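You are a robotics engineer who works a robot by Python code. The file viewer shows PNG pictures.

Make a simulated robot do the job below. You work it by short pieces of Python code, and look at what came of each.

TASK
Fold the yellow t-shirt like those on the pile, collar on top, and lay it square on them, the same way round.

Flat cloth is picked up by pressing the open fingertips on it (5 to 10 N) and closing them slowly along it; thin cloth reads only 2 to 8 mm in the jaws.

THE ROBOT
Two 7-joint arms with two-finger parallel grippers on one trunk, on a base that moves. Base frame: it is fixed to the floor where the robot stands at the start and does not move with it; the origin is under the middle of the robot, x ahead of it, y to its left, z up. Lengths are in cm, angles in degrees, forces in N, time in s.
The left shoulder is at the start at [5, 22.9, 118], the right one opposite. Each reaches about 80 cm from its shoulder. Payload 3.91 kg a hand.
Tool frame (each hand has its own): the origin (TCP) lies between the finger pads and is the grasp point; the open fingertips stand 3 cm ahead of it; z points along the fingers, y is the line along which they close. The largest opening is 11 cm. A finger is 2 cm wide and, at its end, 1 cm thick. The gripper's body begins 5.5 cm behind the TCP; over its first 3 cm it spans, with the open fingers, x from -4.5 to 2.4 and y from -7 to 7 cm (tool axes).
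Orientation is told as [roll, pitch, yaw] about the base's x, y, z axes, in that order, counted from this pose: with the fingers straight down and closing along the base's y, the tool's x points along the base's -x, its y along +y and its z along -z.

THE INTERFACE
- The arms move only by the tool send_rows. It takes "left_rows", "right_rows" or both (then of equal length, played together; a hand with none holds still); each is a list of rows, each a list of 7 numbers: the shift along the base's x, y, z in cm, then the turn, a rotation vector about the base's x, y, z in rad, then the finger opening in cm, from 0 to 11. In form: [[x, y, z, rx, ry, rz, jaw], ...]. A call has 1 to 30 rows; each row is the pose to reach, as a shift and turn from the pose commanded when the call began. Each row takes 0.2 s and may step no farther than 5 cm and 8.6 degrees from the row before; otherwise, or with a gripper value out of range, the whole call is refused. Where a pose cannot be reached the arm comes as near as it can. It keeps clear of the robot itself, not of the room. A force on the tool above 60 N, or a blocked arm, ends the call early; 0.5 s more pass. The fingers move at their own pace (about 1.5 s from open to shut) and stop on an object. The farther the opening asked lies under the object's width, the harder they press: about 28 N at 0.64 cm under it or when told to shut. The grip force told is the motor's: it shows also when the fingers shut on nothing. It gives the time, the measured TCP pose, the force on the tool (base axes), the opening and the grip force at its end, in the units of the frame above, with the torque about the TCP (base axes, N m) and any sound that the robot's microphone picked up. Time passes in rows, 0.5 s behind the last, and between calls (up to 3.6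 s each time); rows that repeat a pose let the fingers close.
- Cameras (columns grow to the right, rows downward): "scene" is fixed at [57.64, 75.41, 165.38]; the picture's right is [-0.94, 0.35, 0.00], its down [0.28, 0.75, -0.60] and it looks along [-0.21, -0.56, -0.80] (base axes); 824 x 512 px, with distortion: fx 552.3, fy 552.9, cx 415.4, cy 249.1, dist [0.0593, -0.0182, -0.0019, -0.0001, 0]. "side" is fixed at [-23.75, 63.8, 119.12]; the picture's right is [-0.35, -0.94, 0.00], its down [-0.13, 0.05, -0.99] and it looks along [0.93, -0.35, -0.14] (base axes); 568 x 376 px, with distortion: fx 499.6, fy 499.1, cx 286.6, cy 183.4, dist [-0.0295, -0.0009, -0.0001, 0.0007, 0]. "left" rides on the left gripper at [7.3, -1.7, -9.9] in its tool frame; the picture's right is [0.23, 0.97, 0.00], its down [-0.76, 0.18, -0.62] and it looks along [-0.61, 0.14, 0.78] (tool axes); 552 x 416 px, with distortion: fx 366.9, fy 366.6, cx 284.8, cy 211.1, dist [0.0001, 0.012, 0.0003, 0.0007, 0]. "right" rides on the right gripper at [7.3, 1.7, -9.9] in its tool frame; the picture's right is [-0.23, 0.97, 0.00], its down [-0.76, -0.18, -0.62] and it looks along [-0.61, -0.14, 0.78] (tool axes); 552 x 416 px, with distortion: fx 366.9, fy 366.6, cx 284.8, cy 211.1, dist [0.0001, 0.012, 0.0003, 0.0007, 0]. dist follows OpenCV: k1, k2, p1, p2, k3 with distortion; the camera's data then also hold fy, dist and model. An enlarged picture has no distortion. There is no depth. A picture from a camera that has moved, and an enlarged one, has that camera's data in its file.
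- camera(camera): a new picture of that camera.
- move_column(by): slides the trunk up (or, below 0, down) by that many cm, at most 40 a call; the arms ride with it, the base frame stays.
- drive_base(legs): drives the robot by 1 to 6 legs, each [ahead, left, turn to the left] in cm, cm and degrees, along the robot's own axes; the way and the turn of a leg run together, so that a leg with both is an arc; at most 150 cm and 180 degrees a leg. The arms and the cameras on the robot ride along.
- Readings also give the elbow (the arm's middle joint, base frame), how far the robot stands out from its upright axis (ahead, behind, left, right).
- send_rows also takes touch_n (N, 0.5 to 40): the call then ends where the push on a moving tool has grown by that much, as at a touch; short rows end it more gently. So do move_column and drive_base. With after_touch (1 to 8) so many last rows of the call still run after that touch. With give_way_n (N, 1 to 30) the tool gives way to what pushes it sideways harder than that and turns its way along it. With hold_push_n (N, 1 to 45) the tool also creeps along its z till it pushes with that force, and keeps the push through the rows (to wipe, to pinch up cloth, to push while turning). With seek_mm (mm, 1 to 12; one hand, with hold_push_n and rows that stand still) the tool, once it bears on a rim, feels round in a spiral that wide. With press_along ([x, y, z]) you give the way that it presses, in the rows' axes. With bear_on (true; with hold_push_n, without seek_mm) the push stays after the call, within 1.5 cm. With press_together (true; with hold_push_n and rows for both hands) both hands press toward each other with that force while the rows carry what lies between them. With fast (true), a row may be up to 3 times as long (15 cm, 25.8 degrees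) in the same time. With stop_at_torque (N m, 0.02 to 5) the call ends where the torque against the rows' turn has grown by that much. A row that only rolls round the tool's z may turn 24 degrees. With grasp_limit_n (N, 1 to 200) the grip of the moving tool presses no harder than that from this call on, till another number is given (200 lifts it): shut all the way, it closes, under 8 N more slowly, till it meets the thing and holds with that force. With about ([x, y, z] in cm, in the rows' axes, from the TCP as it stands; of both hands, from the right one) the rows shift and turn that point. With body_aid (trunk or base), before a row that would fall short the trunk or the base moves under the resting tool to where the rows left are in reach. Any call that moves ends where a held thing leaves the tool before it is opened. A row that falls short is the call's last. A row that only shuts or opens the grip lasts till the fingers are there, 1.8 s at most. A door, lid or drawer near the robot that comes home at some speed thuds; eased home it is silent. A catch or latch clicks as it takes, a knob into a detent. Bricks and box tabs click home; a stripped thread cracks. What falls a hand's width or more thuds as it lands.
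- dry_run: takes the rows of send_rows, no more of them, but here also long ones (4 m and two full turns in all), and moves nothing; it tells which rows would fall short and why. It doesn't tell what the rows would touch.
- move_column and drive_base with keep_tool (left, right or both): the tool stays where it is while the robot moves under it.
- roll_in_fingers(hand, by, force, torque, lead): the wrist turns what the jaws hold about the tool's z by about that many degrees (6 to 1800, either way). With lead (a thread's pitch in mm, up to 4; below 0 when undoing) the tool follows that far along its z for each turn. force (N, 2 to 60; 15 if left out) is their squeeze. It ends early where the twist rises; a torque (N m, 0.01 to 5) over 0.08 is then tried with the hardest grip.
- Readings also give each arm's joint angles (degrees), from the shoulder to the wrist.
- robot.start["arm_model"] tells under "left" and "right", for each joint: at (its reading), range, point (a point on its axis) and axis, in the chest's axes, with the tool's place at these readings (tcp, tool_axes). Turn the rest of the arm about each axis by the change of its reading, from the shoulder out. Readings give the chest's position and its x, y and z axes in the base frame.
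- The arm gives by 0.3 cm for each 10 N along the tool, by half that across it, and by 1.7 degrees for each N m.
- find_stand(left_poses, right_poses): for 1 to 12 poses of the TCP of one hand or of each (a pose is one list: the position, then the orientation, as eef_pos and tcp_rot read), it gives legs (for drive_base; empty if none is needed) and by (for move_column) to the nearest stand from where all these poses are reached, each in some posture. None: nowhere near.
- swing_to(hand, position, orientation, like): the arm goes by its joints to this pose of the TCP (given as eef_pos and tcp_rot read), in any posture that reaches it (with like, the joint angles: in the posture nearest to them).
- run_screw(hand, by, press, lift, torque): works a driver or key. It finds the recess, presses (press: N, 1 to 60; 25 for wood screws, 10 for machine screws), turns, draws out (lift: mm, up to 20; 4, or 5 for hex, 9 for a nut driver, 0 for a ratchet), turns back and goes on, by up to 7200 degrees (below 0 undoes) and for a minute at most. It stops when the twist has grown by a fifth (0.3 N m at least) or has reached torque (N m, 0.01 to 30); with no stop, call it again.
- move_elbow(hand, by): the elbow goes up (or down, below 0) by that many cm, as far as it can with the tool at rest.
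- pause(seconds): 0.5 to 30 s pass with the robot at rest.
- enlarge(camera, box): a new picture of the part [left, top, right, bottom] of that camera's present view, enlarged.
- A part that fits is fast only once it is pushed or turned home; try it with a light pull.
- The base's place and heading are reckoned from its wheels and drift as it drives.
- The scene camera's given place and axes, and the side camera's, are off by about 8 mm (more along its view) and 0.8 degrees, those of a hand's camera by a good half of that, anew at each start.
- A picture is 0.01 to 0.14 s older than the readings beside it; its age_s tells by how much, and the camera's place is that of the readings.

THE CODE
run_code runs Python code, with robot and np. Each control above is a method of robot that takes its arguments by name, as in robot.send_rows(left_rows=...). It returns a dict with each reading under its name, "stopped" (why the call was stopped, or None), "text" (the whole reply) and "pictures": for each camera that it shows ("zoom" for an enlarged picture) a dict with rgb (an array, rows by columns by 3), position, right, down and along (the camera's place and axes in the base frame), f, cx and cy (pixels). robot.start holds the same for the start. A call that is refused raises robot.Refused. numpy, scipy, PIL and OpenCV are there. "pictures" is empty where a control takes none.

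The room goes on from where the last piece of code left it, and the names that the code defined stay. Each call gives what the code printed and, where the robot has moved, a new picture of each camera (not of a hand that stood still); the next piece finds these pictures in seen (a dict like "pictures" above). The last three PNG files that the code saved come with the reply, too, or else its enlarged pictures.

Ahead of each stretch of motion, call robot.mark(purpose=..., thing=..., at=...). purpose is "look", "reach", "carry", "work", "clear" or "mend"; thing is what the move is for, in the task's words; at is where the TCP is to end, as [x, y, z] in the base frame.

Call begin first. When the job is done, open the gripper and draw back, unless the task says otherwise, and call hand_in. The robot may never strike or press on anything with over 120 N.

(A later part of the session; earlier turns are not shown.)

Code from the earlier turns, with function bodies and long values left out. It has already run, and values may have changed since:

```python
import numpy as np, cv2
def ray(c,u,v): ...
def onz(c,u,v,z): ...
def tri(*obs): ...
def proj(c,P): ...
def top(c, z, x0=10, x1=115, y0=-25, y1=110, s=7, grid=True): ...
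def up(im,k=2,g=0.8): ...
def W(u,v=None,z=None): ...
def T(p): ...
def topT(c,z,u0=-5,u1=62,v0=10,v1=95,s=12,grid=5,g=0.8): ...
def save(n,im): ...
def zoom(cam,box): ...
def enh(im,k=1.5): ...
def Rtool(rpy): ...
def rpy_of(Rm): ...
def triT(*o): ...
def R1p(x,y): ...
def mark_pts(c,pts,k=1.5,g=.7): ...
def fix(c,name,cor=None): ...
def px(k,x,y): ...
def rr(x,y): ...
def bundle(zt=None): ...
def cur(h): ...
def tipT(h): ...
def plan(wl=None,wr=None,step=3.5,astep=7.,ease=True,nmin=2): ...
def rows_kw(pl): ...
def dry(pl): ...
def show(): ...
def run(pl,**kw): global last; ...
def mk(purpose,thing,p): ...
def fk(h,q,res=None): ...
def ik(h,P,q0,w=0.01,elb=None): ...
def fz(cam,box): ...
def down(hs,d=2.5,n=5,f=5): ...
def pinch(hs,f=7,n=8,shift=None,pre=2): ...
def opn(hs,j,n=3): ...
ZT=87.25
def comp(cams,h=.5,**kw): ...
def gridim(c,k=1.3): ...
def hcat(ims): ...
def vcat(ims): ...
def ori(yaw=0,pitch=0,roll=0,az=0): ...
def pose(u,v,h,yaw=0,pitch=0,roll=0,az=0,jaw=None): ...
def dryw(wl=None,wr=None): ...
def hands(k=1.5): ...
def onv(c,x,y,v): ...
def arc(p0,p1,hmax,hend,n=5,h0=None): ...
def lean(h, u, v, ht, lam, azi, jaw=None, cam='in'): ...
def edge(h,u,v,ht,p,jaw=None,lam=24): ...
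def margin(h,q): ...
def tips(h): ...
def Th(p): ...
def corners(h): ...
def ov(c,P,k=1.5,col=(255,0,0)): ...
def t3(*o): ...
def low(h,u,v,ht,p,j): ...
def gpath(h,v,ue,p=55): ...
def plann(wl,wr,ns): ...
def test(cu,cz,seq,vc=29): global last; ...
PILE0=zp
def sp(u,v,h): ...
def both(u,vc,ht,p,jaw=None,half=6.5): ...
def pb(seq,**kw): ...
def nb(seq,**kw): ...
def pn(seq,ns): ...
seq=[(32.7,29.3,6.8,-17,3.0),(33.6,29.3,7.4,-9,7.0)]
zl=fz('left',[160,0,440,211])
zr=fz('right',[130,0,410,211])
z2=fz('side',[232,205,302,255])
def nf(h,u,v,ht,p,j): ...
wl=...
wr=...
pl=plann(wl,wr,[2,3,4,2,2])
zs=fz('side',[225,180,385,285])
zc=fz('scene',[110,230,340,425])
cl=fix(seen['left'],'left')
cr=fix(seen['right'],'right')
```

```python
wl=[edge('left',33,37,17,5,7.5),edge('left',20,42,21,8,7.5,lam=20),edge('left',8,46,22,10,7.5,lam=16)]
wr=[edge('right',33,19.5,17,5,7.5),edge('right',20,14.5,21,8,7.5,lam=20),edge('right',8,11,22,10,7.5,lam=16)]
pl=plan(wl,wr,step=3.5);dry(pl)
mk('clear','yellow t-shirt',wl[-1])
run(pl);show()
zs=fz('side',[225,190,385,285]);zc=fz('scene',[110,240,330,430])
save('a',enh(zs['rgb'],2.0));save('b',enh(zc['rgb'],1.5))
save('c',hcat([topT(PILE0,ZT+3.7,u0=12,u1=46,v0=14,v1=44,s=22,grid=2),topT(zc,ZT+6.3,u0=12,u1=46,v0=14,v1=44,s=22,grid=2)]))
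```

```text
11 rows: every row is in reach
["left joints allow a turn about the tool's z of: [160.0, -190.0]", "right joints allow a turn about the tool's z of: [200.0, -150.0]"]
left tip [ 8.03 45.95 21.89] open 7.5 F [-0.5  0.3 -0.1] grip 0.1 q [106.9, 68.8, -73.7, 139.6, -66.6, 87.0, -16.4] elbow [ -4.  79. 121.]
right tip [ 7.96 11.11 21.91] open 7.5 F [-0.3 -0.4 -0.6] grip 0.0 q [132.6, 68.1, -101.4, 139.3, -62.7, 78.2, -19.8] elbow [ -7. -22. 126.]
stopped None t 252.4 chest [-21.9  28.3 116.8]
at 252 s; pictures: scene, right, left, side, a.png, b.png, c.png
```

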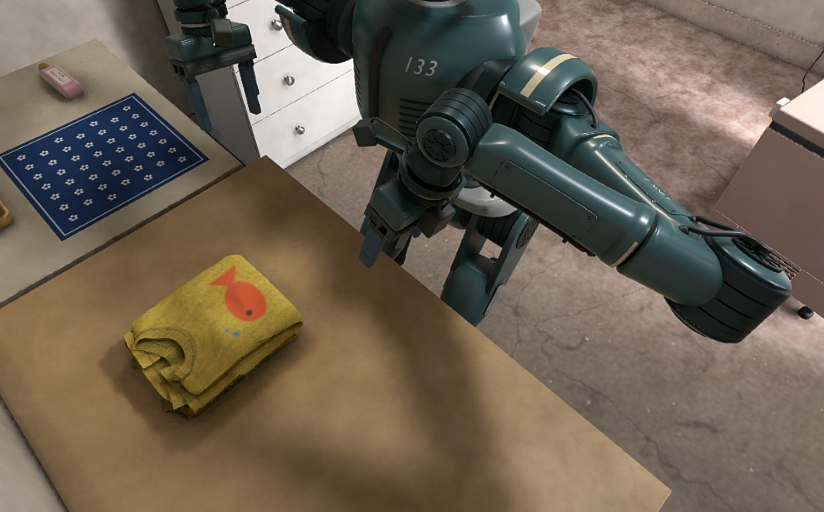

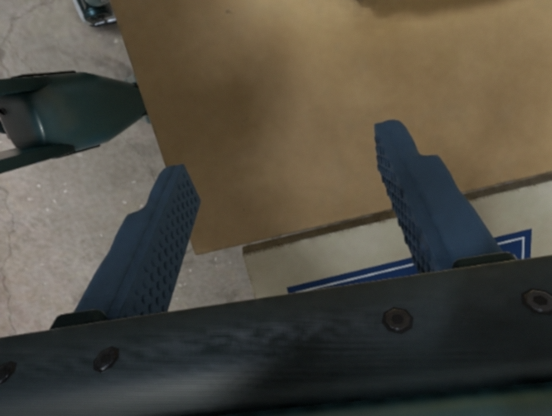

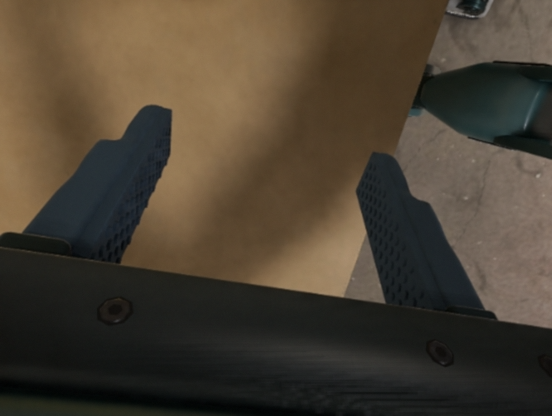

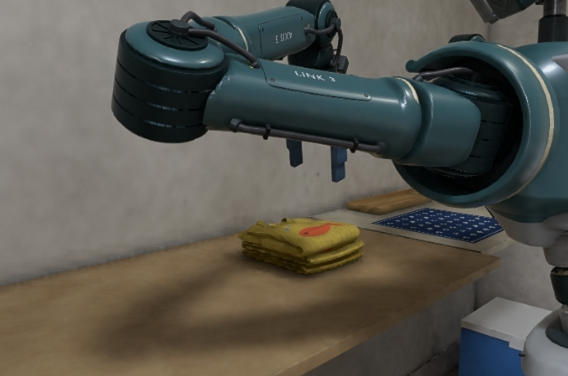

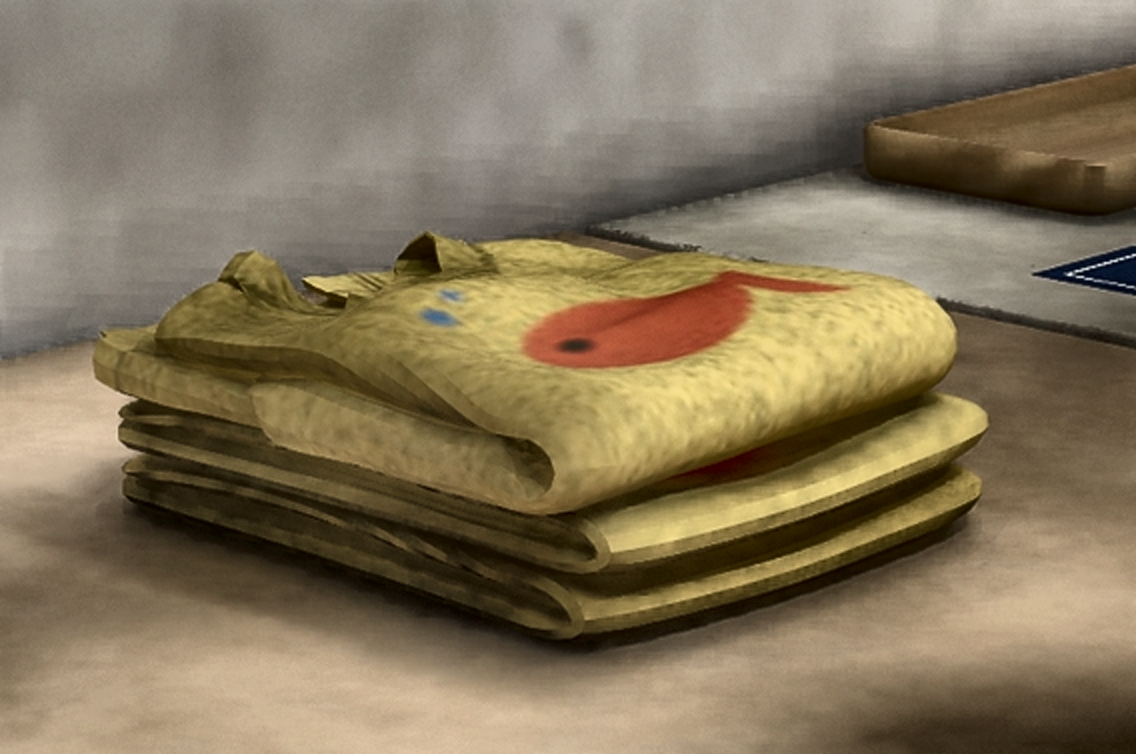

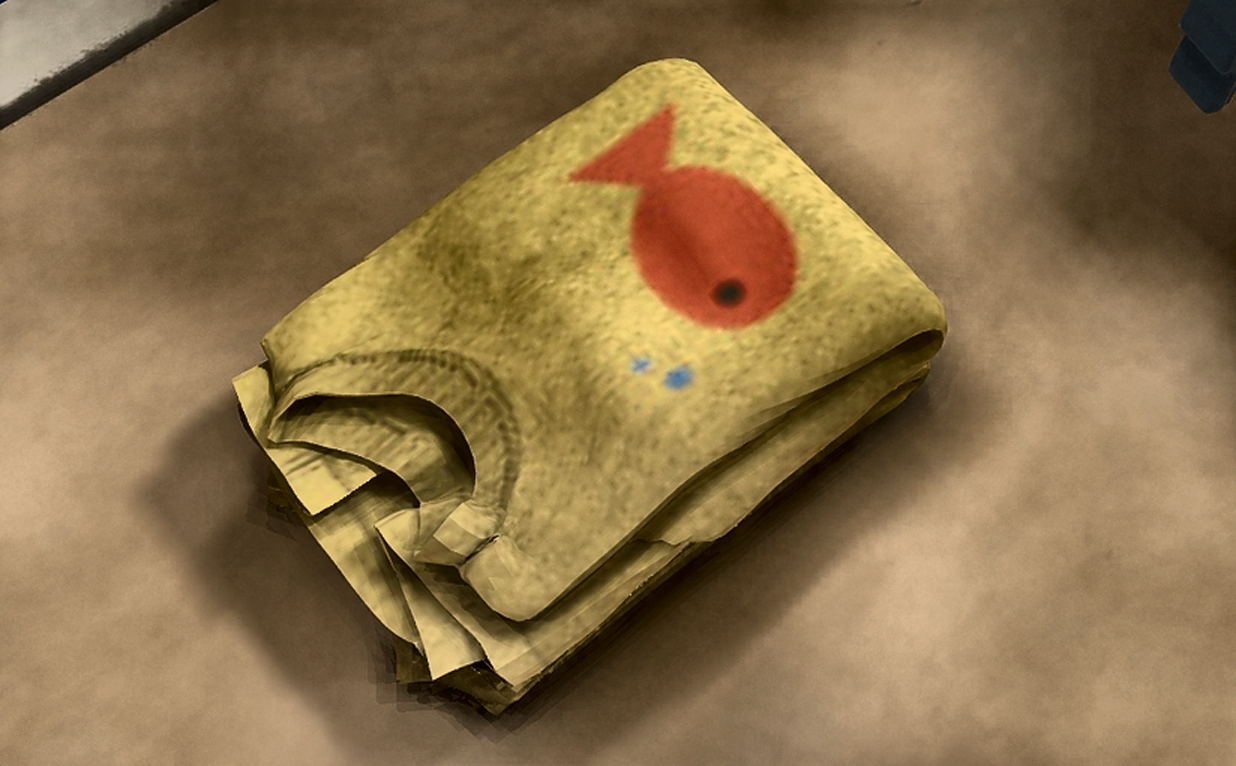

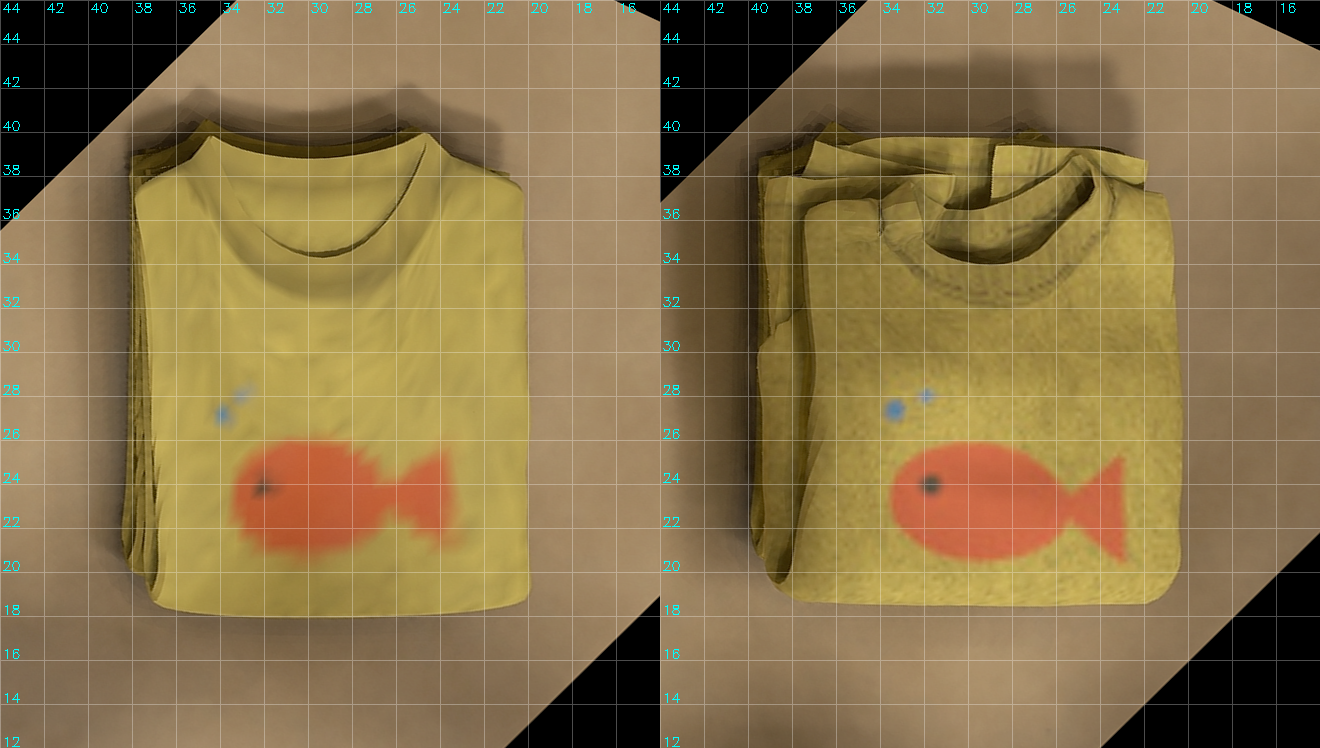

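```python
a,b=2.0,1.5
for nm,s,c_ in(('eye',(574,346),(729,293)),('bubble',(437,317),(679,378)),('bubble2',(452,296),(640,365)),('tail near',(848,289),(672,104)),('tail far',(722,271),(569,179)),('tail root',(752,288),(655,176)),('collar L',(252,251),(458,506)),('collar R',(430,232),(298,400)),('fold L',(553,470),(943,338)),('hem L',(94,345),(516,688)),('sh L',(155,340),(528,620))):
    print(nm,t3((zs,s[0]/a,s[1]/a),(zc,c_[0]/b,c_[1]/b)))
s0=robot.start['pictures']['scene']['rgb'];s1=robot.camera(camera='scene')['pictures']['scene']['rgb']
save('a',vcat([s0,s1]))
```

```text
eye (array([24.13, 32.23,  6.97]), [0.09, 0.09])
bubble (array([27.55, 34.25,  7.57]), [0.08, 0.08])
bubble2 (array([28.25, 32.97,  7.83]), [0.07, 0.07])
tail near (array([20.82, 24.17,  7.78]), [0.07, 0.07])
tail far (array([25.54, 24.19,  7.58]), [0.1, 0.1])
tail root (array([23.01, 26.16,  7.64]), [0.17, 0.17])
collar L (array([35.83, 33.59,  8.17]), [0.29, 0.29])
collar R (array([37.43, 24.83,  6.98]), [0.0, 0.0])
fold L (array([19.34, 38.39,  5.53]), [0.08, 0.08])
hem L (array([37.76, 38.68,  5.63]), [0.14, 0.14])
sh L (array([36.28, 37.29,  5.91]), [0.1, 0.1])
at 252 s; pictures: a.png
```

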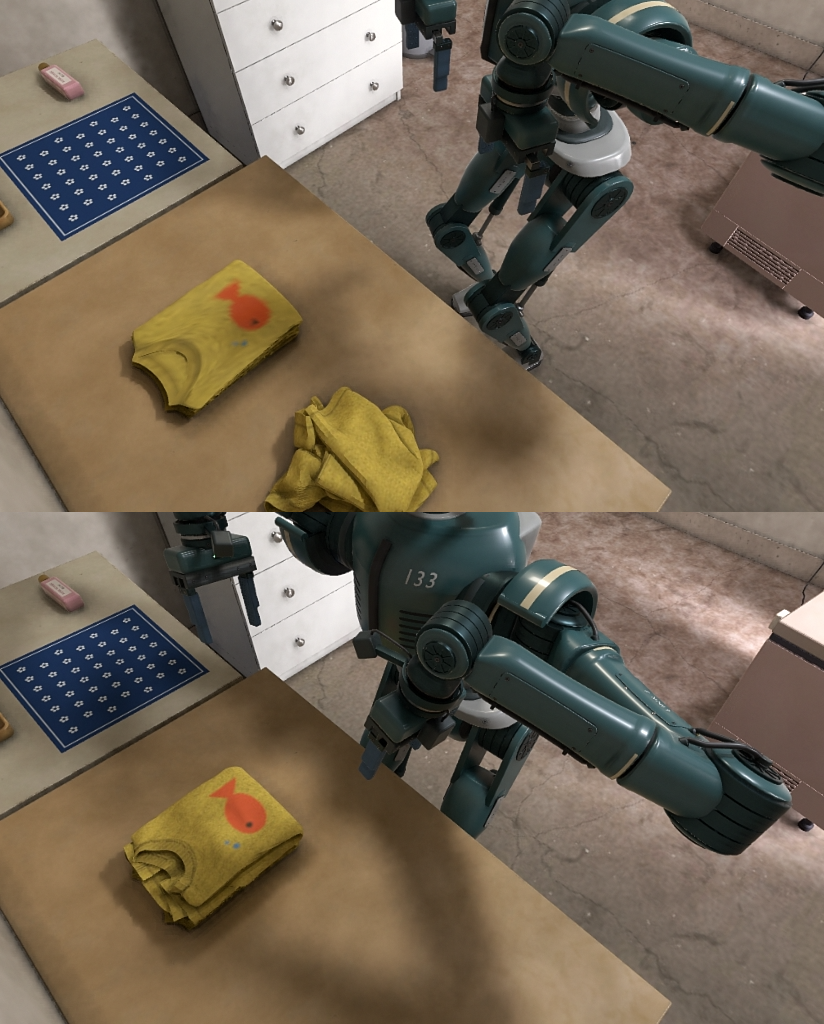

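Request:
hand_in()

```text
Handed in.
```

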